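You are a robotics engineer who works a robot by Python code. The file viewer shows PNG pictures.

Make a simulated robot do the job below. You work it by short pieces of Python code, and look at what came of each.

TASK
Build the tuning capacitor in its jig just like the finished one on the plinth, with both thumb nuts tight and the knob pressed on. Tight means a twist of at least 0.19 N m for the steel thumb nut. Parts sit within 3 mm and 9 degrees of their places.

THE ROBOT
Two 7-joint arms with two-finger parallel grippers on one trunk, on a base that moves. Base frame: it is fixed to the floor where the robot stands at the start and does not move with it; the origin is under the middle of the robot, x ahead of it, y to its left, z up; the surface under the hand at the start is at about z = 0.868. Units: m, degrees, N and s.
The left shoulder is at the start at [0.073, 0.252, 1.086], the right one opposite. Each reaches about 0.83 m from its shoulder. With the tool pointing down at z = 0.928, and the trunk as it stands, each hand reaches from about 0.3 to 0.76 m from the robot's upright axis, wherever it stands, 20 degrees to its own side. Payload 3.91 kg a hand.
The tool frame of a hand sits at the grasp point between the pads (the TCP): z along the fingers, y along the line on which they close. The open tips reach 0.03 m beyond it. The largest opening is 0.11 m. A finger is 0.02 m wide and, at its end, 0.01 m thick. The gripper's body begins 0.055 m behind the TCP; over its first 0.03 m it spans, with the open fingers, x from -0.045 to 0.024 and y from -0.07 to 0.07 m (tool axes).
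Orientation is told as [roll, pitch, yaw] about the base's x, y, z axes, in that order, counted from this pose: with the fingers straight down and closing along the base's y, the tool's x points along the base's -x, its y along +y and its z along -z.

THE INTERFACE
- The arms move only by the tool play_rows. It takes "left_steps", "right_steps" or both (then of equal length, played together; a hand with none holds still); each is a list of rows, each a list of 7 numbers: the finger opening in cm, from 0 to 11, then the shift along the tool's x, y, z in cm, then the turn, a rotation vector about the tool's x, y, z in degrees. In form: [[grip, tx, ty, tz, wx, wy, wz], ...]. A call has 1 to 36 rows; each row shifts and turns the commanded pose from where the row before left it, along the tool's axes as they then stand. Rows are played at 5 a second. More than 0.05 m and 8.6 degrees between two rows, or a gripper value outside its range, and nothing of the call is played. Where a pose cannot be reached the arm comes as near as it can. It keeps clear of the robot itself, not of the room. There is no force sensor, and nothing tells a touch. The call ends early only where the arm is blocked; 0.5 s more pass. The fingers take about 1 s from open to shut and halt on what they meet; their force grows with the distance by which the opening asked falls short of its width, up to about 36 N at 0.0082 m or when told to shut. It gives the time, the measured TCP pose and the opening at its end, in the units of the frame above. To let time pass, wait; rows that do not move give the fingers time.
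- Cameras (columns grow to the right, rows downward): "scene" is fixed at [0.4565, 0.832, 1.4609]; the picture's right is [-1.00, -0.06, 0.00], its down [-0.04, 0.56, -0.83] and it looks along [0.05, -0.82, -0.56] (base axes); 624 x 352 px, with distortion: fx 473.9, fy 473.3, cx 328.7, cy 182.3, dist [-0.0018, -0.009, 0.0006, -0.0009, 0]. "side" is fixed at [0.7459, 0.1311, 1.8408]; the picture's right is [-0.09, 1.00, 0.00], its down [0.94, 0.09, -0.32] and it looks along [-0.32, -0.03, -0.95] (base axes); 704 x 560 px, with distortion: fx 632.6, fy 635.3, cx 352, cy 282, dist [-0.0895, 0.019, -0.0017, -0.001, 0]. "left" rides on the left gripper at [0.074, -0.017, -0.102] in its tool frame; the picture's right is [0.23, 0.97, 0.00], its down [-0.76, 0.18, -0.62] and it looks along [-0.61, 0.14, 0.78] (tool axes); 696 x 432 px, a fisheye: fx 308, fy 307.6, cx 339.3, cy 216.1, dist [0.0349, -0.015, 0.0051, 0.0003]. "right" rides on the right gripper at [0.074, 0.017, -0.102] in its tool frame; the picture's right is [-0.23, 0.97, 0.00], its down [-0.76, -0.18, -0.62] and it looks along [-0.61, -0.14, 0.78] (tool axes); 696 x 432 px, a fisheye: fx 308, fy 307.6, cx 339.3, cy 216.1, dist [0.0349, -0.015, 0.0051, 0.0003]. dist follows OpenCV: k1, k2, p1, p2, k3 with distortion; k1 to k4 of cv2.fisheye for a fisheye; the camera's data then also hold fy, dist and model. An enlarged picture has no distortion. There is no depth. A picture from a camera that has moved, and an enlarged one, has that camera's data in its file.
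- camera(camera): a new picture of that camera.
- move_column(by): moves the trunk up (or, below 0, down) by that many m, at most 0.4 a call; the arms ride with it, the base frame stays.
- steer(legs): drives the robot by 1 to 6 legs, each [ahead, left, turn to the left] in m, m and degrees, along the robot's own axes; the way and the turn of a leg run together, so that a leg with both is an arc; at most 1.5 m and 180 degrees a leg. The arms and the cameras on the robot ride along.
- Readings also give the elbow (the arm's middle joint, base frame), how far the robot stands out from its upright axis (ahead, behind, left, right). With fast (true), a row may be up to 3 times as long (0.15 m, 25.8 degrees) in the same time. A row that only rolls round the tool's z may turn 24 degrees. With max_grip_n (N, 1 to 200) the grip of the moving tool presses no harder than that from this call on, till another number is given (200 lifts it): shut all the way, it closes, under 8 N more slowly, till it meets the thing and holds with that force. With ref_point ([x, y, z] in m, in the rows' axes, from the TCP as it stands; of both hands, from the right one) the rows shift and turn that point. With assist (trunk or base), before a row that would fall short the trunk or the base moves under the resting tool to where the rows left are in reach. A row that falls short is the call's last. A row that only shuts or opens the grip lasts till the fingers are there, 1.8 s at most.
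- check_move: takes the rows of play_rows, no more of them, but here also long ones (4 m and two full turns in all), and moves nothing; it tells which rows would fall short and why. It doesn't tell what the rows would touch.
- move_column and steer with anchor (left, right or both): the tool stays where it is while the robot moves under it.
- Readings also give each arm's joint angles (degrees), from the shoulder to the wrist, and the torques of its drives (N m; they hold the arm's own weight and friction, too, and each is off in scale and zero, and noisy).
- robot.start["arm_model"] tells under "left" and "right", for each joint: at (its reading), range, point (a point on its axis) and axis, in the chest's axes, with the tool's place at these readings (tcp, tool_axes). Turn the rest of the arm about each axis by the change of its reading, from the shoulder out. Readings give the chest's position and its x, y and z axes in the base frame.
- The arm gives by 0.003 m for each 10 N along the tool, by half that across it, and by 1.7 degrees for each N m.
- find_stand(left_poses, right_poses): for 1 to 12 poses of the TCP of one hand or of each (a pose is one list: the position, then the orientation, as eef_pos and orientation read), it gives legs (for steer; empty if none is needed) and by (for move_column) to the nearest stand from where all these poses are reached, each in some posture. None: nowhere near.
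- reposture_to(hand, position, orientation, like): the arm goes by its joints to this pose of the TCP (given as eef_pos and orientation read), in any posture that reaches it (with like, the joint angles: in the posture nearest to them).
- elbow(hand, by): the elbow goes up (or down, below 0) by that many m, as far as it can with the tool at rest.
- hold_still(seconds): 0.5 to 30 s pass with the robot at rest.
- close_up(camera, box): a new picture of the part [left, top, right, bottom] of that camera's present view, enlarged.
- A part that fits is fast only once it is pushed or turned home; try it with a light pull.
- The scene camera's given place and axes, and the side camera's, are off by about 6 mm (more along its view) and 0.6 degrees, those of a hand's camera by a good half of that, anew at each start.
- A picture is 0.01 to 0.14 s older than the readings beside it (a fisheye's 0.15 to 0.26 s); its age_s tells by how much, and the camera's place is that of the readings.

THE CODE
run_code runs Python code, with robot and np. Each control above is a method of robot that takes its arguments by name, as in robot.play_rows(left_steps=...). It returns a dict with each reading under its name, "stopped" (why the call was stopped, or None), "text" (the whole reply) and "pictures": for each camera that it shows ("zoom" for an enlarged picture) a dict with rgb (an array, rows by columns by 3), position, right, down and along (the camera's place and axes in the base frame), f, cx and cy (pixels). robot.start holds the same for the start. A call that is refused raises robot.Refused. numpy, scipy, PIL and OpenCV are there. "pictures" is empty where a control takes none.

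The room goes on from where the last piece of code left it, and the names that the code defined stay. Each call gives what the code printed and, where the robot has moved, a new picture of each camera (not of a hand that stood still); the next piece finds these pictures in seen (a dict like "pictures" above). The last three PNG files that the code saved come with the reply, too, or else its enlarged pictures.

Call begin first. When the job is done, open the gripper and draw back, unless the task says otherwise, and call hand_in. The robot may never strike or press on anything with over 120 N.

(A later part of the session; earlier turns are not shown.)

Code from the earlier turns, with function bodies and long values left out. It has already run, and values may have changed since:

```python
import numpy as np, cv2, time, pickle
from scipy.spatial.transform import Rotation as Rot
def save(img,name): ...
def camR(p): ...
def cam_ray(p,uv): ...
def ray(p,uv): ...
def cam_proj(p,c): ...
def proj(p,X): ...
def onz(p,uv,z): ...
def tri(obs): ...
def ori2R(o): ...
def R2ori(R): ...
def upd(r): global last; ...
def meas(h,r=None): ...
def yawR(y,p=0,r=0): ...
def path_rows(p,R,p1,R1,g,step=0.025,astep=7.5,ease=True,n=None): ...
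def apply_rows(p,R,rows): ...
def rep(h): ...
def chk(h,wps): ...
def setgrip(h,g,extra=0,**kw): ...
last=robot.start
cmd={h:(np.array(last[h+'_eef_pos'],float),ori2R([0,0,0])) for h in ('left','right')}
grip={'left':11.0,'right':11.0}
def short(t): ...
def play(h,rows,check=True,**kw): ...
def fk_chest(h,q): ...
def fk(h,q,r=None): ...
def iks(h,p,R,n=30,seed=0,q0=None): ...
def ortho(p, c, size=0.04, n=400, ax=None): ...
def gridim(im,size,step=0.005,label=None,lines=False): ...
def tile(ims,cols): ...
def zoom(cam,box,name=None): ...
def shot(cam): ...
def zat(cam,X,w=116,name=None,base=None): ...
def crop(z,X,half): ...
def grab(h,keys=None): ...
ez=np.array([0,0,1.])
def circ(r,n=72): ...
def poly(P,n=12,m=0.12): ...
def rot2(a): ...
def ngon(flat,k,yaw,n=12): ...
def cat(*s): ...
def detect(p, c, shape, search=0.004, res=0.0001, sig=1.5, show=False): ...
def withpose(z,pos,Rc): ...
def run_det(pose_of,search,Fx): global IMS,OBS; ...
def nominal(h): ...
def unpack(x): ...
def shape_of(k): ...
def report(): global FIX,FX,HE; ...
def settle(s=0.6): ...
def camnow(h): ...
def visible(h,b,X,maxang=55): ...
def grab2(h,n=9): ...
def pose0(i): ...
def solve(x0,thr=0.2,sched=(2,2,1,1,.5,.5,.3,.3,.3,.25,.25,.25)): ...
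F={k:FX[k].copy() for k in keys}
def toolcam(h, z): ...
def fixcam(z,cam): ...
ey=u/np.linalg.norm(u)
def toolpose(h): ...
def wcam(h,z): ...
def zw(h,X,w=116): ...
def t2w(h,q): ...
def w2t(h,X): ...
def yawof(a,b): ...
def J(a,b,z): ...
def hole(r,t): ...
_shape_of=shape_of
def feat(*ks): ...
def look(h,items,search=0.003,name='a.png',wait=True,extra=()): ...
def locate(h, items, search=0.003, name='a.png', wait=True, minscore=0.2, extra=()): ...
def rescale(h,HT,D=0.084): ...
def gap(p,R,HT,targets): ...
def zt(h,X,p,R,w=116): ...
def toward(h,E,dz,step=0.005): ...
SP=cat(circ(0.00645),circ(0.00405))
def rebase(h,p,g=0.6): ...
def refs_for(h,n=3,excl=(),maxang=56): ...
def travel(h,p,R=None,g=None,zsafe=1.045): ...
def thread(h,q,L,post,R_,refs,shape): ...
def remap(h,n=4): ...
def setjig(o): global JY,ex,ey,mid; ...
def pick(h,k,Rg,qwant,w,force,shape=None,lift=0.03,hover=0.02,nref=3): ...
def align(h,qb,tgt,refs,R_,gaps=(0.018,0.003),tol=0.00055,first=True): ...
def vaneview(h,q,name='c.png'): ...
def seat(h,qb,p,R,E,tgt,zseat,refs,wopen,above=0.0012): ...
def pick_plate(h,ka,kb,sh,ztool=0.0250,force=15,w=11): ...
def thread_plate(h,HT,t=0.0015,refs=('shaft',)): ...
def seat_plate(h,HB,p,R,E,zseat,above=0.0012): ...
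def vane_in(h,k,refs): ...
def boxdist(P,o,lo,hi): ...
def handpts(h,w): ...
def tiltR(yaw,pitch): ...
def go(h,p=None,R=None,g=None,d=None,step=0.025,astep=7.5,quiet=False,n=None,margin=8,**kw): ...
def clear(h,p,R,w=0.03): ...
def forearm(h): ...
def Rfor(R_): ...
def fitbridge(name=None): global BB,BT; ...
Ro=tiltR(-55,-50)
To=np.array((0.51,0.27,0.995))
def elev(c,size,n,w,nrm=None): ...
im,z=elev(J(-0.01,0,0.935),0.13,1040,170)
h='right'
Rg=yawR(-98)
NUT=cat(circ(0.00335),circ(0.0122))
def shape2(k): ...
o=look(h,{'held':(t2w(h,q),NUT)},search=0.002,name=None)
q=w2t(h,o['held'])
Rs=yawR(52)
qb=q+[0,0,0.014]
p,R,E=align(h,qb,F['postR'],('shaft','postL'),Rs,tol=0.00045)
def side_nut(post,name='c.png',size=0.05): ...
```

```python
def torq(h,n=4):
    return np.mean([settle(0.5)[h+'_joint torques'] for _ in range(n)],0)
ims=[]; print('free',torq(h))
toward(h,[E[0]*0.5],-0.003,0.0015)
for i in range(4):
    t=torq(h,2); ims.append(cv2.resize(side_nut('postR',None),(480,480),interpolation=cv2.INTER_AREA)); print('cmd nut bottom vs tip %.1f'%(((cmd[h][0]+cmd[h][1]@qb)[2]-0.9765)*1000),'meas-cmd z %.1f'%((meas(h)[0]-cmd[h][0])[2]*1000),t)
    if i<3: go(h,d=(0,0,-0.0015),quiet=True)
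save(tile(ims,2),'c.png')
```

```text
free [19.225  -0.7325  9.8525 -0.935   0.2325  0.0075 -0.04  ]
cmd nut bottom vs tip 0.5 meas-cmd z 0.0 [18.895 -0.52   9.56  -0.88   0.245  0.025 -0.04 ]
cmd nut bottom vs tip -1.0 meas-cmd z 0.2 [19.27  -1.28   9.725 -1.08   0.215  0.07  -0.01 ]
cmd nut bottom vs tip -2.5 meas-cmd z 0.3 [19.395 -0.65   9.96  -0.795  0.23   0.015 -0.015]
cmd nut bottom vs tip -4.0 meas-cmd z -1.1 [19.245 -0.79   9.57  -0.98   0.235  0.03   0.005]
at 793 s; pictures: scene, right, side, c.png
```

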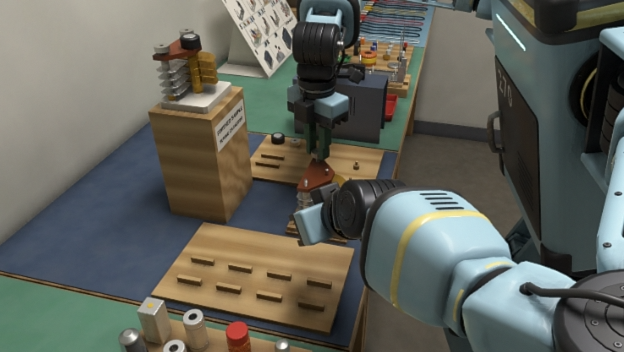

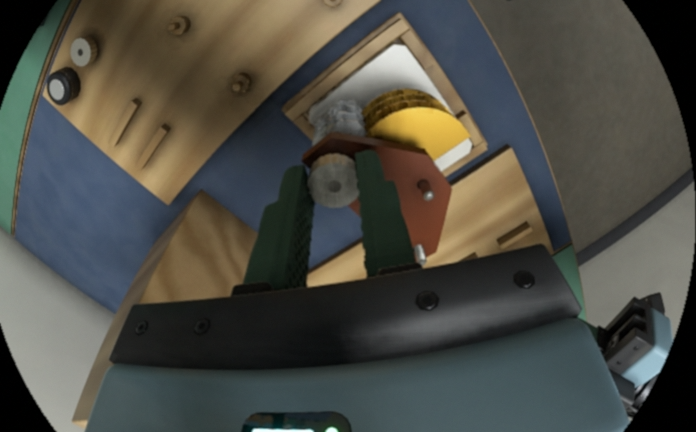

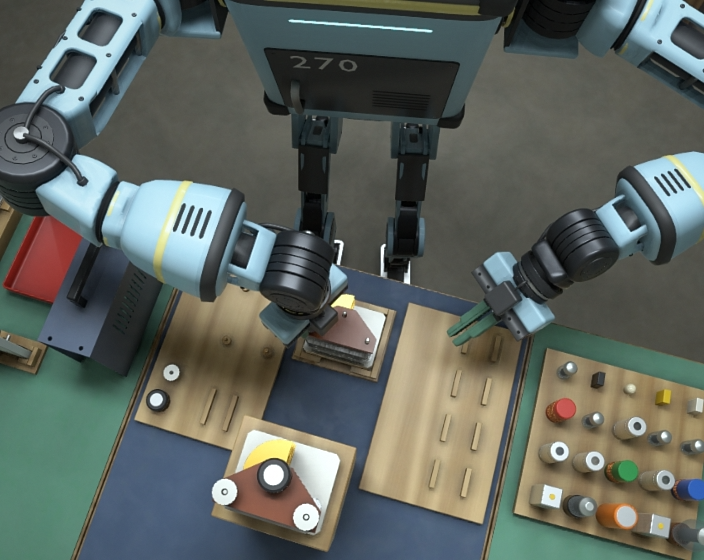

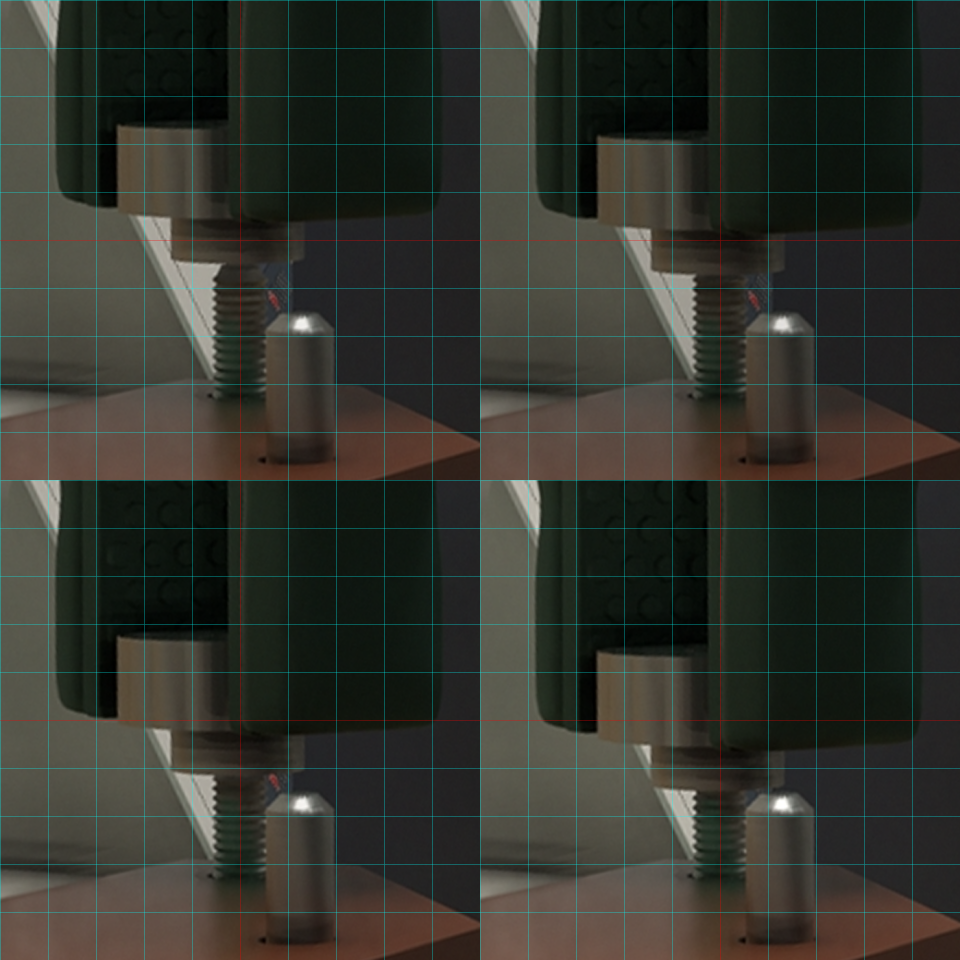

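```python
ims=[]
for i in range(4):
    go(h,d=(0,0,-0.001),quiet=True)
    t=torq(h,3); ims.append(cv2.resize(side_nut('postR',None),(480,480),interpolation=cv2.INTER_AREA)); print('cmd nut bottom vs tip %.1f'%(((cmd[h][0]+cmd[h][1]@qb)[2]-0.9765)*1000),'meas-cmd z %.1f'%((meas(h)[0]-cmd[h][0])[2]*1000),t)
    if t[0]<17.6: break
save(tile(ims,2),'c.png')
o=look(h,{'held':(t2w(h,q),NUT)},search=0.002,name='b.png',wait=False)
```

```text
cmd nut bottom vs tip -5.0 meas-cmd z 0.0 [19.3833 -1.1567  9.6667 -0.66    0.27    0.0067 -0.0633]
cmd nut bottom vs tip -6.0 meas-cmd z 1.0 [19.29   -0.9633  9.6667 -1.3067  0.2267  0.     -0.0333]
cmd nut bottom vs tip -7.0 meas-cmd z 0.5 [19.0467 -0.6767  9.7933 -1.22    0.2067  0.0567  0.0167]
cmd nut bottom vs tip -8.0 meas-cmd z -1.1 [19.3467 -0.8367  9.9367 -1.0567  0.2033 -0.0033  0.0333]
  held off mm (ex,ey) 0.03 -0.01 score 0.28
at 801 s; pictures: scene, right, side, c.png, b.png
```

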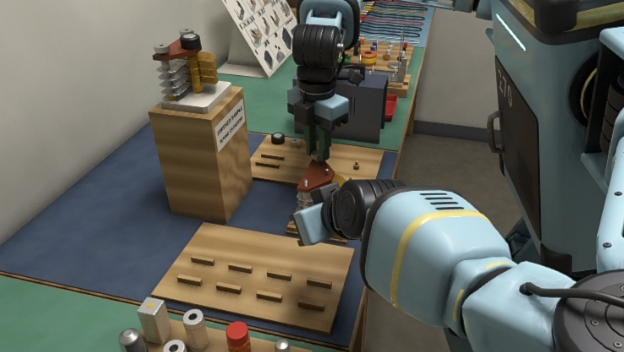

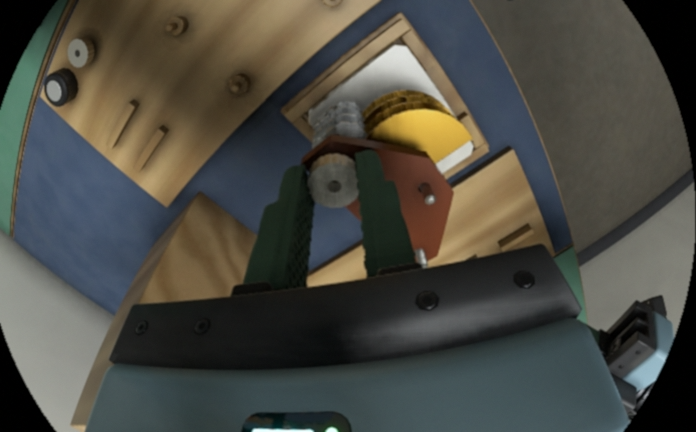

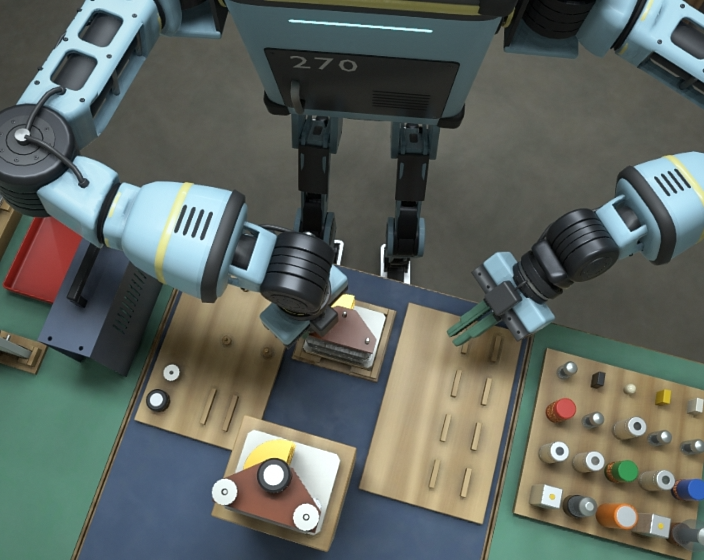

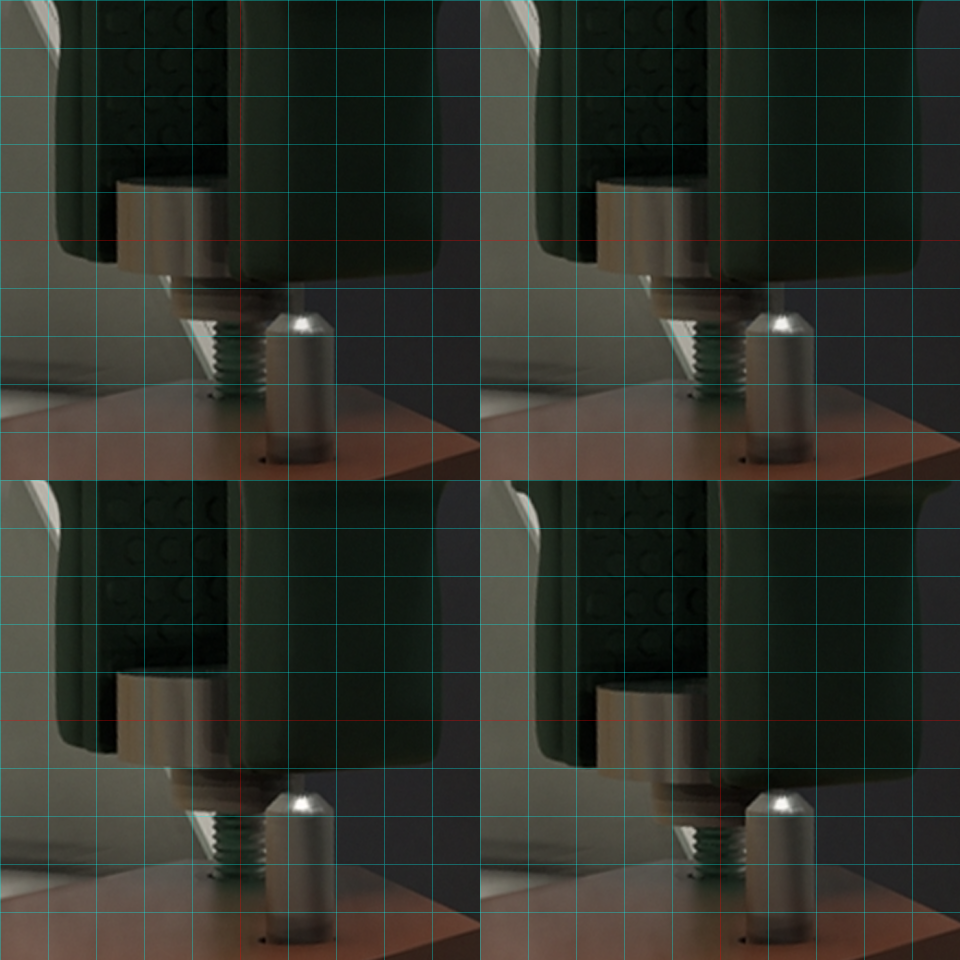

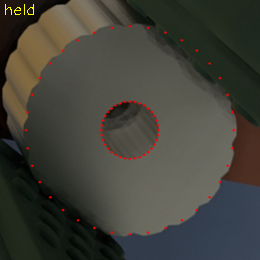

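```python
ims=[]
for i in range(4):
    go(h,d=(0,0,-0.001),quiet=True)
    t=torq(h,3); ims.append(cv2.resize(side_nut('postR',None),(480,480),interpolation=cv2.INTER_AREA)); print('cmd nut bottom vs tip %.1f'%(((cmd[h][0]+cmd[h][1]@qb)[2]-0.9765)*1000),'meas-cmd z %.1f'%((meas(h)[0]-cmd[h][0])[2]*1000),t)
    if t[0]<17.6: break
save(tile(ims,2),'c.png')
o=look(h,{'held':(t2w(h,q),NUT)},search=0.002,name='b.png',wait=False)
```

```text
cmd nut bottom vs tip -9.0 meas-cmd z 0.2 [19.4    -0.75    9.7333 -1.1233  0.1367  0.0733  0.01  ]
cmd nut bottom vs tip -10.0 meas-cmd z -0.3 [19.2267 -0.62    9.4367 -1.22    0.1433 -0.0233 -0.0033]
cmd nut bottom vs tip -11.0 meas-cmd z 0.7 [18.2567 -0.8667  8.76   -0.9067  0.22   -0.04   -0.0033]
cmd nut bottom vs tip -12.0 meas-cmd z 1.7 [17.4167 -1.01    8.1    -0.6633  0.2    -0.0933  0.0067]
  held off mm (ex,ey) -0.01 -0.02 score 0.30
at 809 s; pictures: scene, side, c.png, b.png
```

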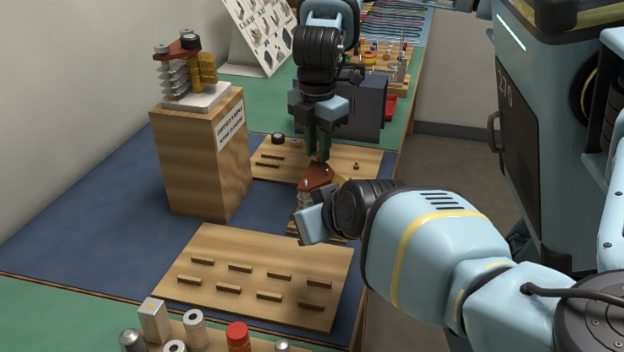

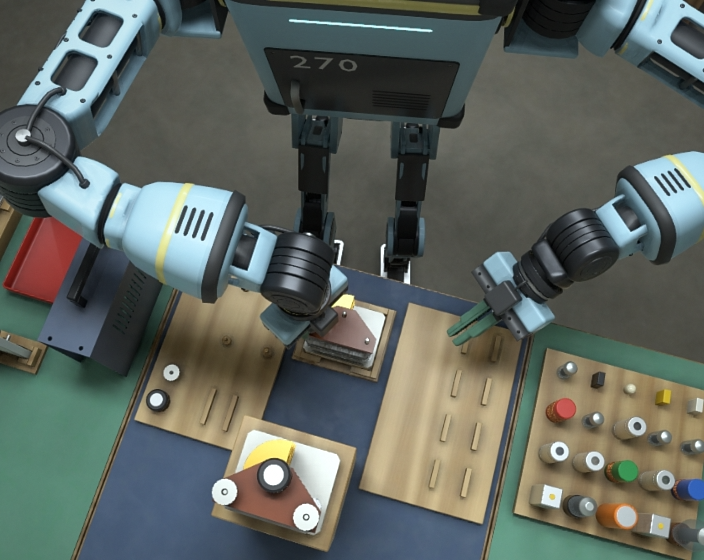

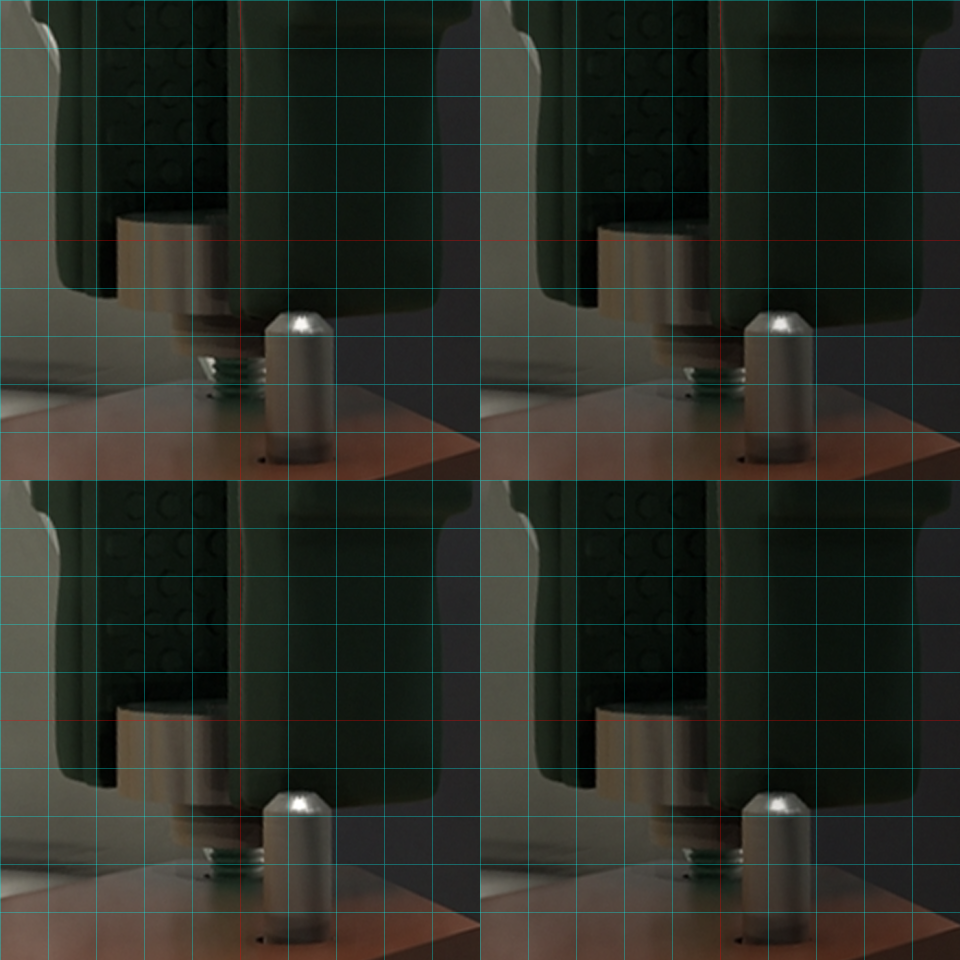

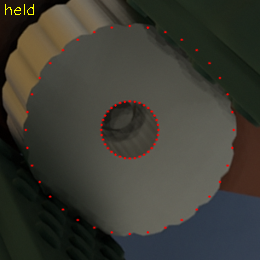

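```python
def twist(h,ang,q,dz=0.0,per=8.0):
    n=int(np.ceil(abs(ang)/per)); a=ang/n; Rz=Rot.from_euler('z',a,degrees=True).as_matrix(); t=np.array([q[0],q[1],0]); t=(t-Rz@t)+[0,0,dz/n]
    return play(h,[[float(grip[h]),float(t[0]*100),float(t[1]*100),float(t[2]*100),0,0,float(a)]]*n)
def yawerr(h): return np.degrees(Rot.from_matrix(cmd[h][1].T@meas(h)[1]).as_rotvec())[2]
def status(h,n=3):
    t=torq(h,n); print('yaw %.0f j7 %.0f  tq7 %.3f tq1 %.2f tq3 %.2f  yawerr %.2f  err'%(R2ori(cmd[h][1])[2],last[h+'_joint angles'][6],t[6],t[0],t[2],yawerr(h)),np.round((meas(h)[0]-cmd[h][0])*1000,1),'w',last[h+'_grip_width']); return t
ims=[]
for i in range(4):
    twist(h,80,q,0.0001); t=status(h); ims.append(cv2.resize(side_nut('postR',None),(480,480),interpolation=cv2.INTER_AREA))
    if abs(t[6])>0.2: break
save(tile(ims,2),'c.png')
```

```text
yaw -28 j7 -71  tq7 -0.017 tq1 16.80 tq3 8.21  yawerr -0.00  err [ 0.9 -0.4  1.5] w 0.0231
yaw -108 j7 8  tq7 0.013 tq1 17.73 tq3 8.84  yawerr -0.20  err [-0.2 -0.2  0.6] w 0.0231
yaw 172 j7 88  tq7 0.040 tq1 17.57 tq3 8.40  yawerr 0.10  err [-0.  -0.4  1. ] w 0.0231
yaw 92 j7 167  tq7 0.057 tq1 17.92 tq3 7.29  yawerr 0.30  err [0.5 0.3 1.6] w 0.0231
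at 824 s; pictures: scene, right, side, c.png
```

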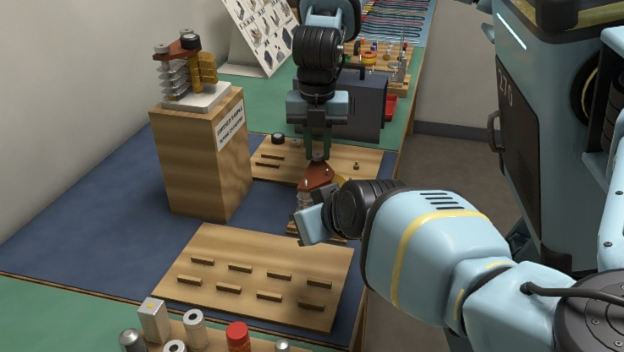

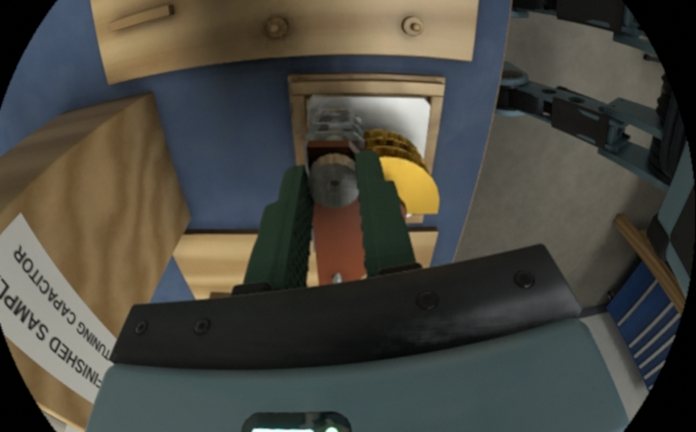

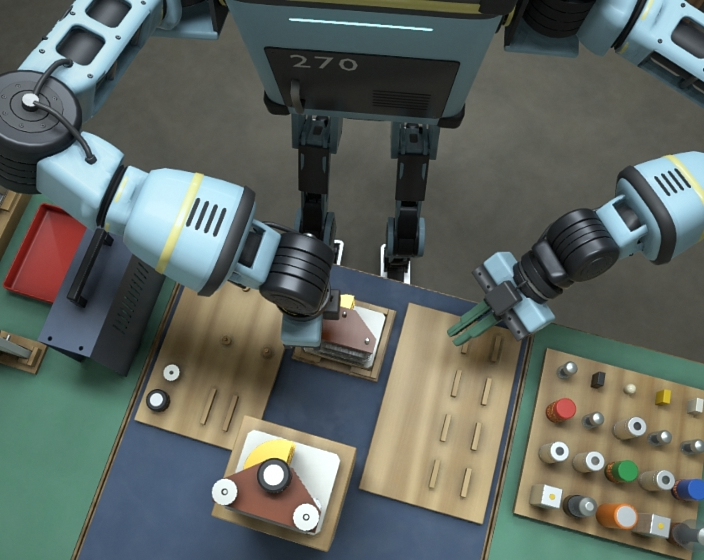

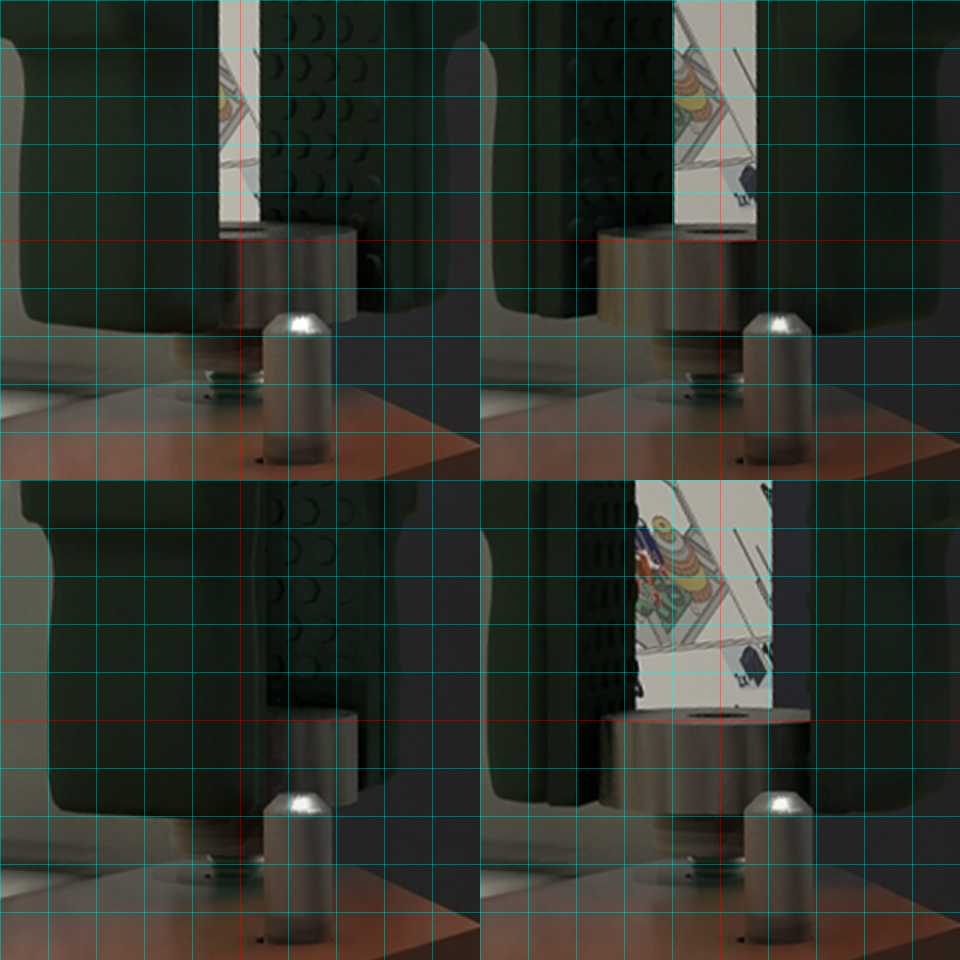

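```python
def roll(h,ang,per=20):
    n=int(np.ceil(abs(ang)/per)); return play(h,[[float(grip[h]),0,0,0,0,0,float(ang/n)]]*n)
def regrip(h,post,ztop,back,force,refs,opening=3.6):
    setgrip(h,opening,max_grip_n=200)
    roll(h,-back)
    T=np.r_[F[post][:2],ztop+0.021]
    go(h,T,step=0.002,quiet=True)
    for it in range(2):
        o=look(h,{'nut':(np.r_[F[post][:2],ztop],NUT)},search=0.003,name='b.png'); qq=w2t(h,o['nut'])
        if np.hypot(*qq[:2])<0.0008: break
        if it==0: go(h,np.r_[cmd[h][0][:2]+0.7*(o['nut']-cmd[h][0])[:2],T[2]],quiet=True)
    print('  nut in tool',qq*1000)
    setgrip(h,0,extra=1,max_grip_n=force)
    o=look(h,{'nut':(np.r_[F[post][:2],ztop],NUT)},search=0.003,name=None); qq=w2t(h,o['nut']); print('  gripped',qq*1000)
    return qq
q=regrip(h,'postR',0.9790,320,25,('shaft','postL'))
t=status(h); ims=[]
for i in range(4):
    twist(h,80,q,0.00025); t=status(h); ims.append(cv2.resize(side_nut('postR',None),(480,480),interpolation=cv2.INTER_AREA))
    if abs(t[6])>0.16: break
save(tile(ims,2),'c.png')
```

```text
right width 0.036
  nut off mm (ex,ey) 0.04 -0.77 score 0.31
  nut in tool [ 0.6683 -0.4234 20.9993]
right width 0.023
  nut off mm (ex,ey) -0.42 -0.52 score 0.27
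  gripped [ 0.6567  0.1365 21.    ]
yaw 52 j7 -151  tq7 0.003 tq1 19.49 tq3 9.61  yawerr -0.10  err [-0.2  0.5  0.8] w 0.023
yaw -28 j7 -71  tq7 -0.003 tq1 18.29 tq3 9.46  yawerr 0.20  err [ 0.3 -1.2  1.3] w 0.023
yaw -108 j7 8  tq7 -0.033 tq1 20.87 tq3 10.79  yawerr -0.40  err [-0.1  0.8  0.5] w 0.023
yaw 172 j7 88  tq7 -0.067 tq1 20.41 tq3 10.14  yawerr -0.20  err [ 0.3 -0.3 -0.3] w 0.023
yaw 92 j7 167  tq7 0.013 tq1 20.00 tq3 9.03  yawerr -0.10  err [0.8 1.4 0.8] w 0.023
at 849 s; pictures: scene, side, b.png, c.png
```

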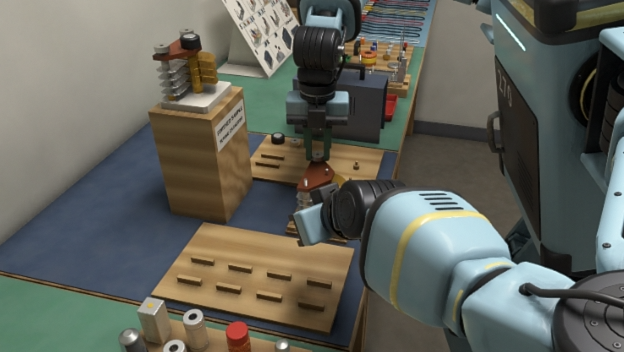

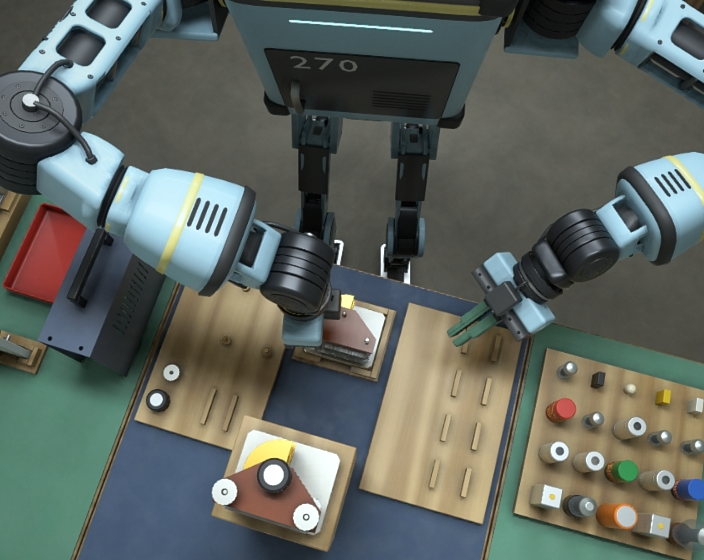

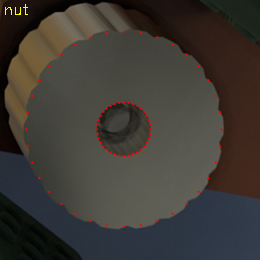

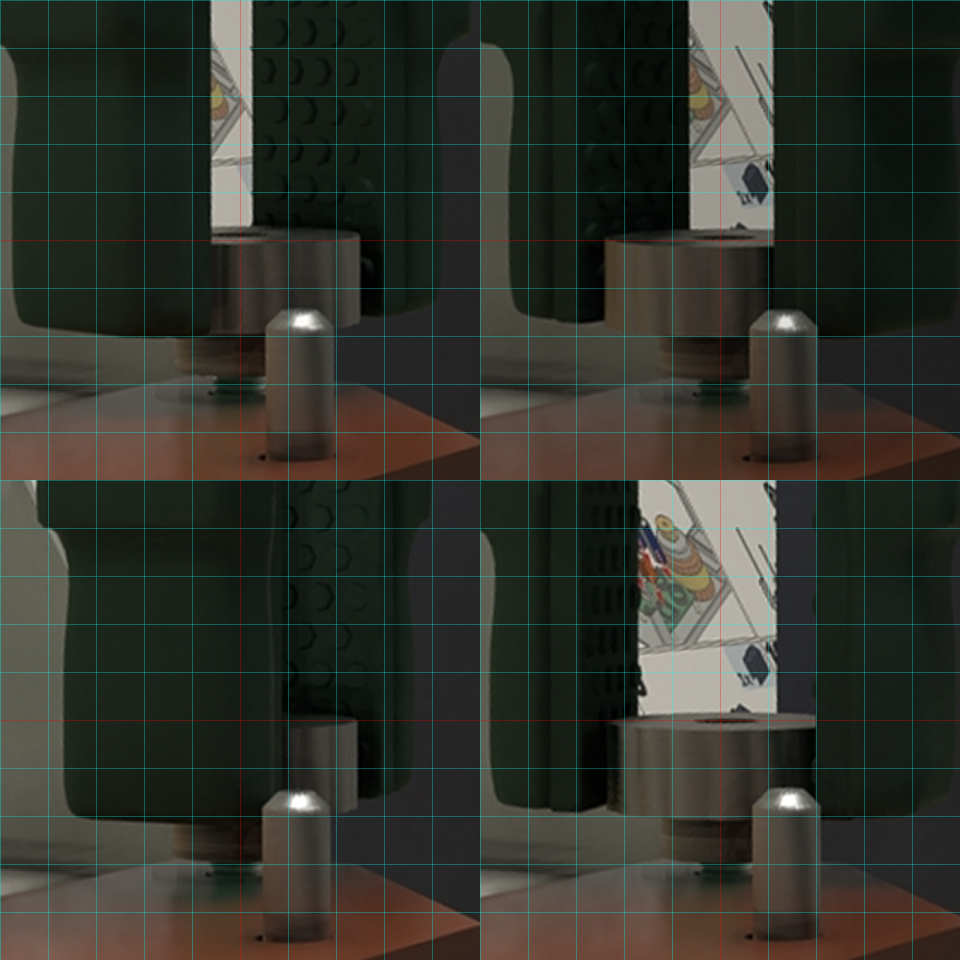

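```python
q=regrip(h,'postR',0.9781,320,12,('shaft','postL'))
t=status(h); ims=[]; turned=0
for i in range(8):
    twist(h,40,q,0.00012); turned+=40; t=status(h)
    if i in(1,3,5,7) or abs(t[6])>0.12: ims.append(cv2.resize(side_nut('postR',None),(480,480),interpolation=cv2.INTER_AREA))
    if abs(t[6])>0.12: break
save(tile(ims,2),'c.png')
```

```text
right width 0.0362
  nut off mm (ex,ey) 0.13 -0.60 score 0.33
  nut in tool [ 0.4405 -0.5017 20.9985]
right width 0.0237
  nut off mm (ex,ey) -0.63 -0.26 score 0.29
  gripped [ 0.4827  0.3668 21.0023]
yaw 52 j7 -151  tq7 -0.013 tq1 19.07 tq3 9.59  yawerr -0.10  err [0.3 0.7 2.1] w 0.0237
yaw 12 j7 -111  tq7 -0.003 tq1 18.93 tq3 9.59  yawerr 0.20  err [-0.5 -1.7  1.5] w 0.0233
yaw -28 j7 -71  tq7 0.030 tq1 18.84 tq3 8.65  yawerr -0.10  err [-0.  -1.2  1.5] w 0.0233
yaw -68 j7 -31  tq7 0.030 tq1 18.86 tq3 8.48  yawerr 0.10  err [ 0.4 -1.   1.6] w 0.0233
yaw -108 j7 9  tq7 0.003 tq1 18.29 tq3 8.22  yawerr -0.10  err [ 0.5 -1.8  1.6] w 0.0233
yaw -148 j7 48  tq7 -0.017 tq1 18.09 tq3 8.57  yawerr -0.00  err [ 0.9 -1.9  1.6] w 0.0233
yaw 172 j7 88  tq7 -0.030 tq1 18.29 tq3 8.94  yawerr 0.00  err [ 0.7 -2.3  1.6] w 0.0233
yaw 132 j7 128  tq7 -0.007 tq1 18.30 tq3 9.31  yawerr -0.00  err [ 0.7 -0.8  1. ] w 0.0233
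yaw 92 j7 167  tq7 -0.060 tq1 18.91 tq3 8.90  yawerr -0.30  err [ 0.5 -0.7  1. ] w 0.0233
at 881 s; pictures: scene, side, b.png, c.png
```

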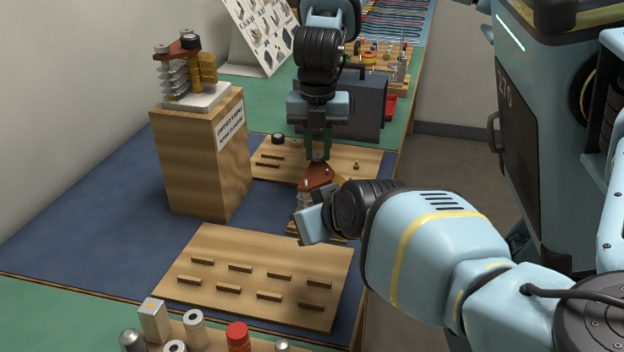

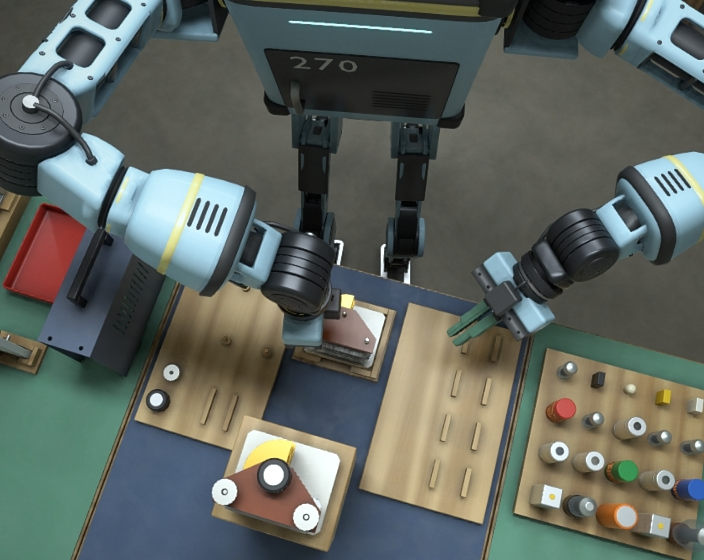

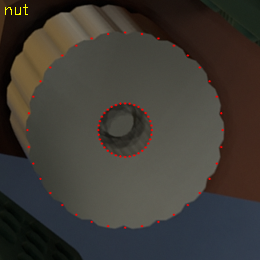

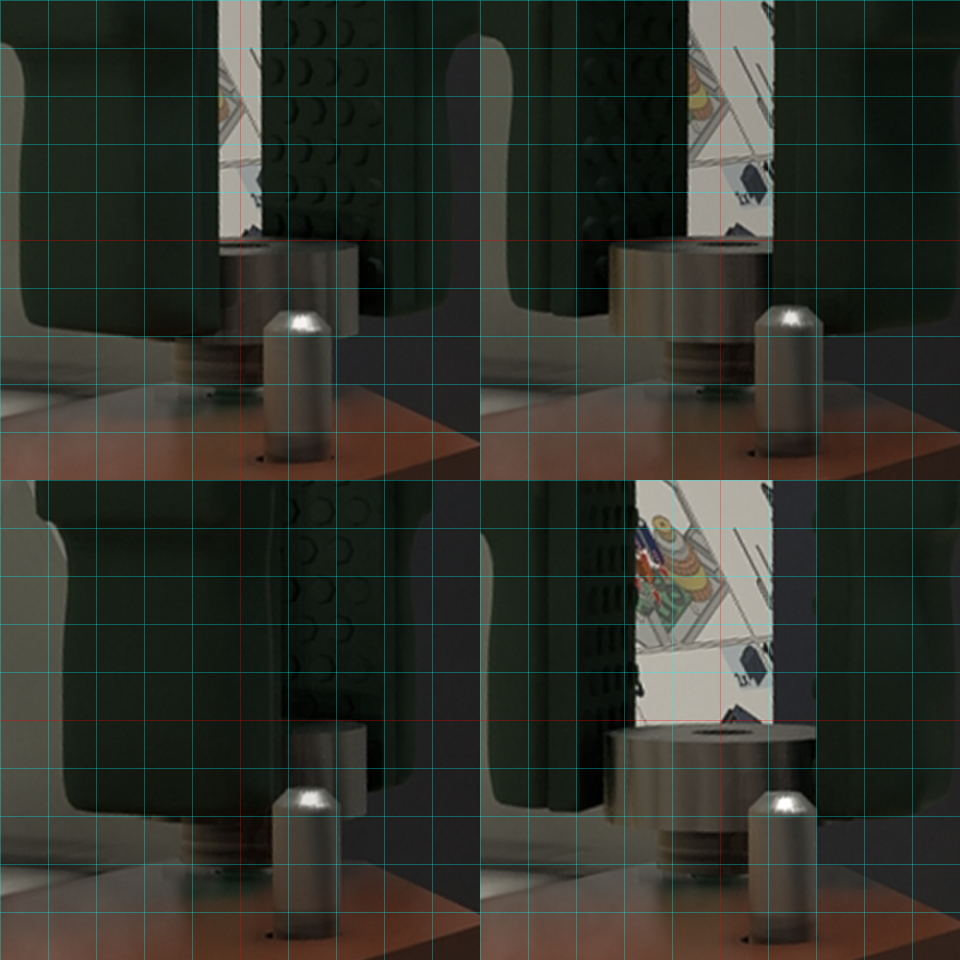

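```python
q=regrip(h,'postR',0.9772,320,12,('shaft','postL'))
t=status(h,6); turned=0
for i in range(14):
    twist(h,20,q,0.00003); turned+=20; t=status(h,4)
    if abs(t[6])>0.10: break
side_nut('postR')
```

```text
right width 0.0365
  nut off mm (ex,ey) -0.20 -0.28 score 0.32
  nut in tool [ 0.3359  0.0483 21.    ]
right width 0.0238
  nut off mm (ex,ey) -0.35 0.04 score 0.30
  gripped [ 0.1558  0.3639 20.9992]
yaw 52 j7 -151  tq7 0.012 tq1 18.61 tq3 9.33  yawerr -0.10  err [-0.7 -1.5  0.8] w 0.0236
yaw 32 j7 -131  tq7 -0.005 tq1 19.25 tq3 9.67  yawerr -0.10  err [-0.8 -1.   0.7] w 0.0236
yaw 12 j7 -111  tq7 -0.007 tq1 19.11 tq3 10.34  yawerr -0.00  err [-0.7 -0.8  0.8] w 0.0234
yaw -8 j7 -91  tq7 0.003 tq1 19.48 tq3 10.44  yawerr -0.00  err [0.  0.3 2. ] w 0.0234
yaw -28 j7 -71  tq7 -0.037 tq1 20.40 tq3 10.51  yawerr -0.00  err [0.3 0.4 1.9] w 0.0234
yaw -48 j7 -51  tq7 0.007 tq1 20.49 tq3 10.66  yawerr 0.20  err [0.6 0.2 1.9] w 0.0234
yaw -68 j7 -32  tq7 -0.003 tq1 21.61 tq3 11.39  yawerr -0.10  err [1.1 0.1 1.1] w 0.0234
yaw -88 j7 -12  tq7 -0.037 tq1 21.60 tq3 11.26  yawerr 0.10  err [ 1.  -0.2  1.1] w 0.0234
yaw -108 j7 8  tq7 -0.008 tq1 20.74 tq3 11.24  yawerr -0.10  err [ 1.3 -0.2  1.1] w 0.0234
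yaw -128 j7 28  tq7 -0.045 tq1 20.48 tq3 10.65  yawerr 0.10  err [ 1.2 -0.7  1.1] w 0.0234
yaw -148 j7 49  tq7 -0.030 tq1 19.79 tq3 10.29  yawerr 0.10  err [ 1.  -0.9  1.1] w 0.0234
yaw -168 j7 68  tq7 -0.048 tq1 21.61 tq3 11.13  yawerr -0.00  err [ 1.1 -1.   1.3] w 0.0234
yaw 172 j7 88  tq7 -0.073 tq1 21.58 tq3 10.90  yawerr 0.10  err [ 0.7 -1.   2.1] w 0.0234
yaw 152 j7 108  tq7 -0.055 tq1 19.44 tq3 10.21  yawerr 0.20  err [ 0.2 -1.3  2. ] w 0.0234
yaw 132 j7 128  tq7 -0.033 tq1 19.39 tq3 9.82  yawerr 0.00  err [-0.  -1.3  2. ] w 0.0234
at 933 s; pictures: scene, right, side, b.png, c.png
```

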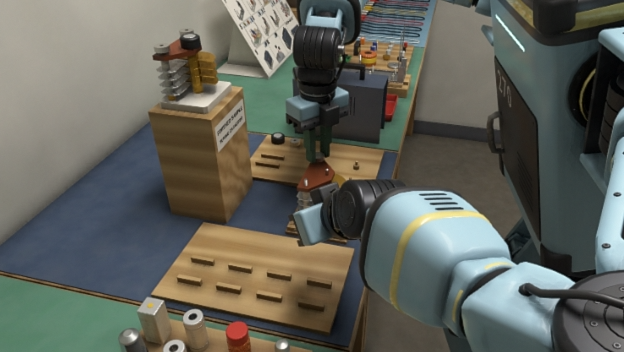

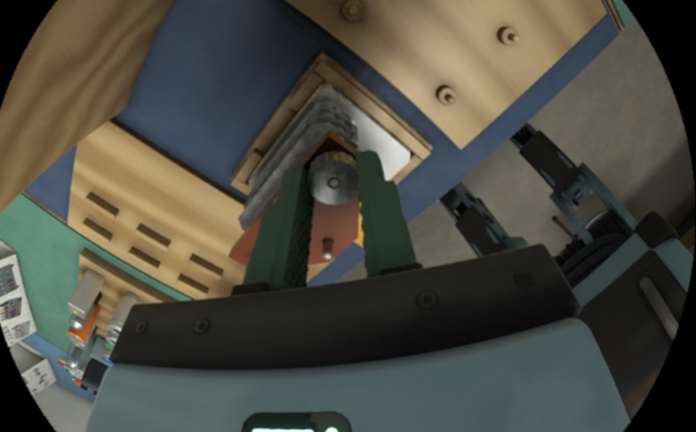

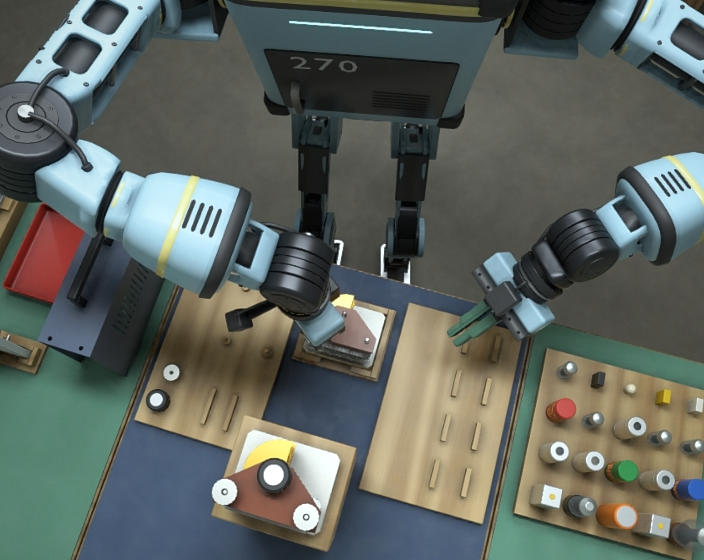

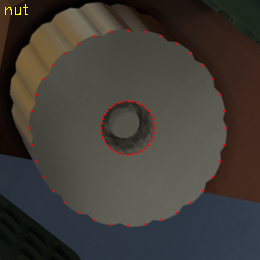

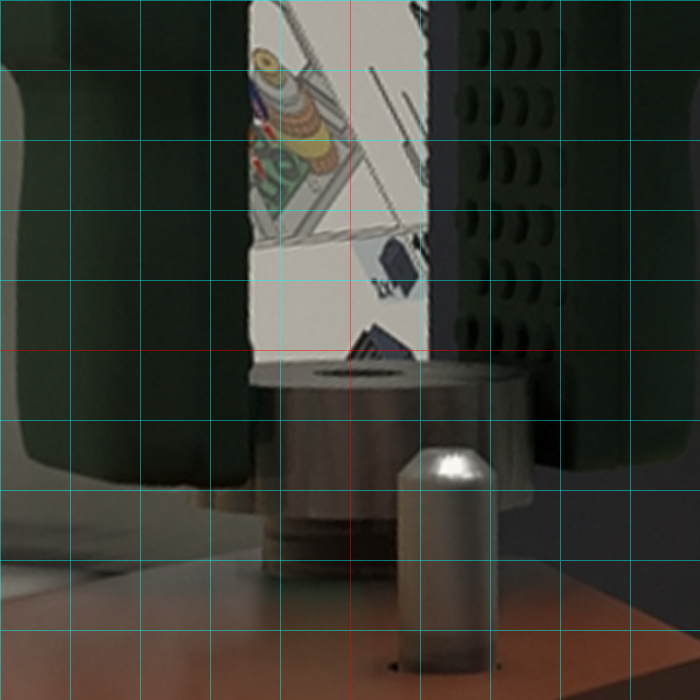

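```python
setgrip(h,3.6,max_grip_n=200); roll(h,-210); settle()
def gapview(post,name='c.png'):
    c=F[post]+[0,0,-0.006]; im,z=elev(c,0.03,900,116); im=(255*(im/255.)**0.6).astype(np.uint8); im=gridim(im,0.03,0.001)
    if name: save(im,name)
    return im
gapview('postR')
p,R=locate(h,feat('shaft','postL'),wait=False); status(h,6)
```

```text
right width 0.0364
  true-cmd (ex,ey,z) 0.14 -0.21 2.53 | res {'shaft': 0.06, 'postL': 0.07}
yaw -18 j7 -81  tq7 -0.005 tq1 19.20 tq3 9.66  yawerr 0.30  err [-0.5 -0.5  3.3] w 0.0364
at 941 s; pictures: scene, right, side, c.png, a.png
```

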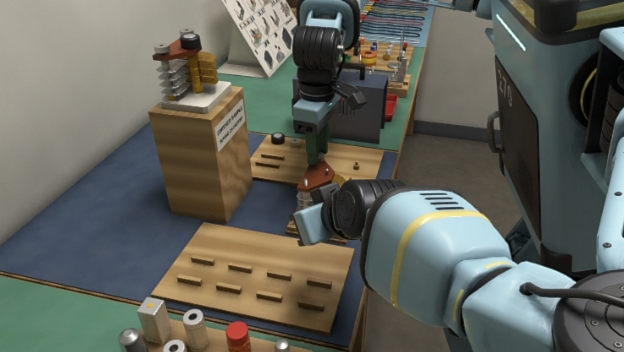

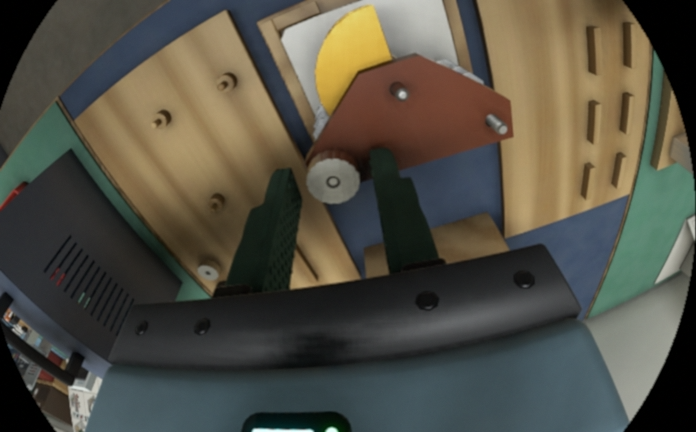

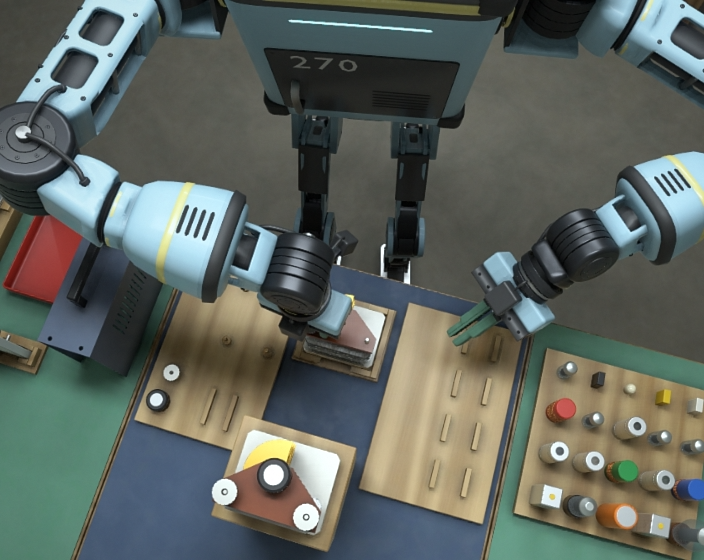

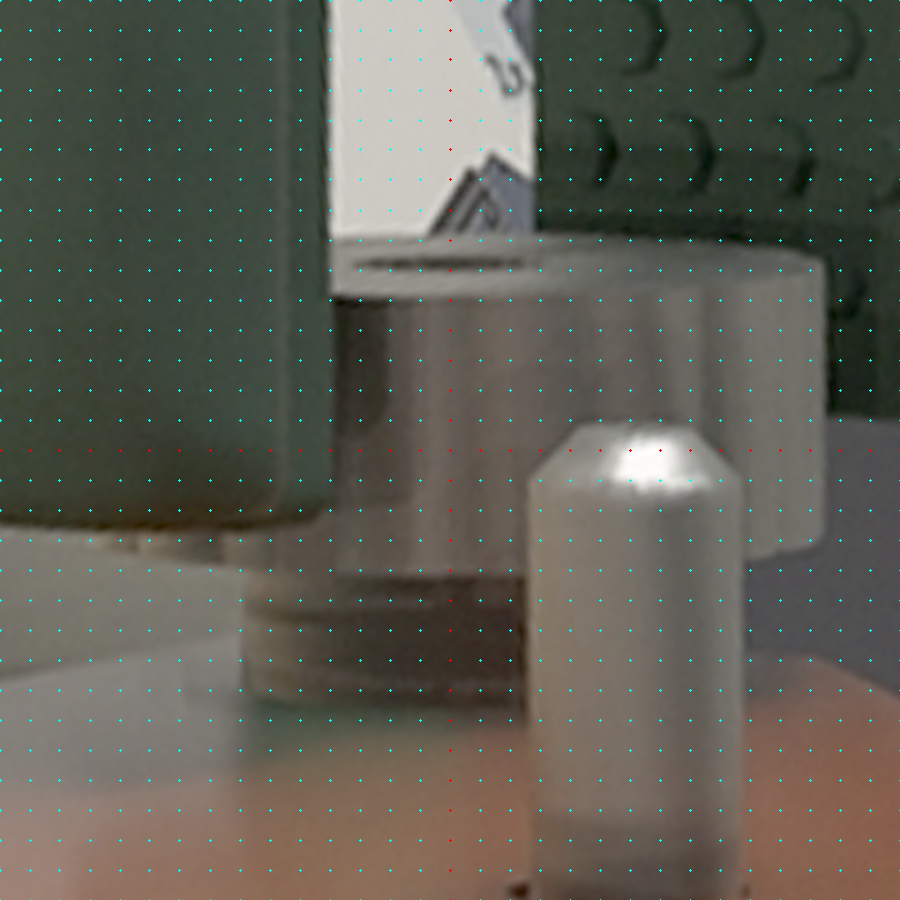

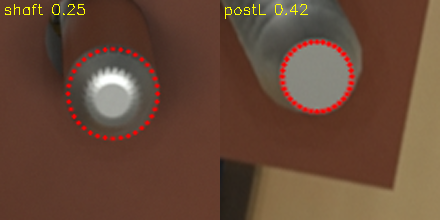

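```python
rebase(h,p,1.0)
q=regrip(h,'postR',0.9770,70,12,('shaft','postL'))
go(h,d=(0,0,-0.0007),quiet=True)
t=status(h,6); turned=0
for i in range(14):
    twist(h,20,q,0.00006); turned+=20; t=status(h,4)
    if abs(t[6])>0.10: break
gapview('postR')
```

```text
right width 0.0364
  nut off mm (ex,ey) -0.06 -0.16 score 0.31
  nut in tool [ 0.1656 -0.0952 20.9998]
right width 0.024
  nut off mm (ex,ey) -0.36 -0.08 score 0.31
  gripped [ 0.2392  0.2119 21.0009]
yaw 52 j7 -151  tq7 0.043 tq1 17.28 tq3 8.33  yawerr 0.10  err [ 0.6 -0.4  2.1] w 0.0241
yaw 32 j7 -131  tq7 0.018 tq1 17.39 tq3 8.47  yawerr 0.20  err [ 0.5 -0.5  2.1] w 0.0241
yaw 12 j7 -111  tq7 0.038 tq1 17.31 tq3 8.51  yawerr 0.20  err [ 0.5 -0.4  2. ] w 0.0241
yaw -8 j7 -91  tq7 0.010 tq1 17.65 tq3 9.32  yawerr 0.10  err [ 0.6 -0.4  1.9] w 0.0241
yaw -28 j7 -71  tq7 0.015 tq1 17.30 tq3 8.24  yawerr 0.20  err [ 0.6 -0.4  1.7] w 0.0241
yaw -48 j7 -51  tq7 0.040 tq1 17.25 tq3 8.92  yawerr 0.30  err [ 0.1 -0.1  0.8] w 0.0241
yaw -68 j7 -31  tq7 -0.017 tq1 19.30 tq3 9.82  yawerr 0.20  err [ 0.2 -0.   0.8] w 0.0241
yaw -88 j7 -11  tq7 -0.020 tq1 19.21 tq3 9.54  yawerr 0.10  err [ 0.2 -0.1  0.8] w 0.0241
yaw -108 j7 9  tq7 -0.030 tq1 18.97 tq3 9.58  yawerr 0.10  err [ 0.2 -0.2  0.8] w 0.0241
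yaw -128 j7 29  tq7 -0.010 tq1 18.95 tq3 9.46  yawerr 0.10  err [ 0.2 -0.2  0.8] w 0.0241
yaw -148 j7 49  tq7 -0.040 tq1 19.20 tq3 9.47  yawerr 0.20  err [ 0.2 -0.4  0.8] w 0.0241
yaw -168 j7 68  tq7 -0.010 tq1 19.48 tq3 9.11  yawerr 0.30  err [ 0.5 -0.4  0.9] w 0.0243
yaw 172 j7 88  tq7 -0.025 tq1 19.14 tq3 9.28  yawerr 0.30  err [ 0.4 -0.4  1.4] w 0.0237
yaw 152 j7 108  tq7 -0.028 tq1 19.03 tq3 9.20  yawerr 0.10  err [ 0.3 -0.6  1.4] w 0.0234
yaw 132 j7 128  tq7 0.037 tq1 20.48 tq3 10.23  yawerr 0.10  err [ 0.1 -0.6  1.4] w 0.0234
at 992 s; pictures: scene, right, side, b.png, c.png
```

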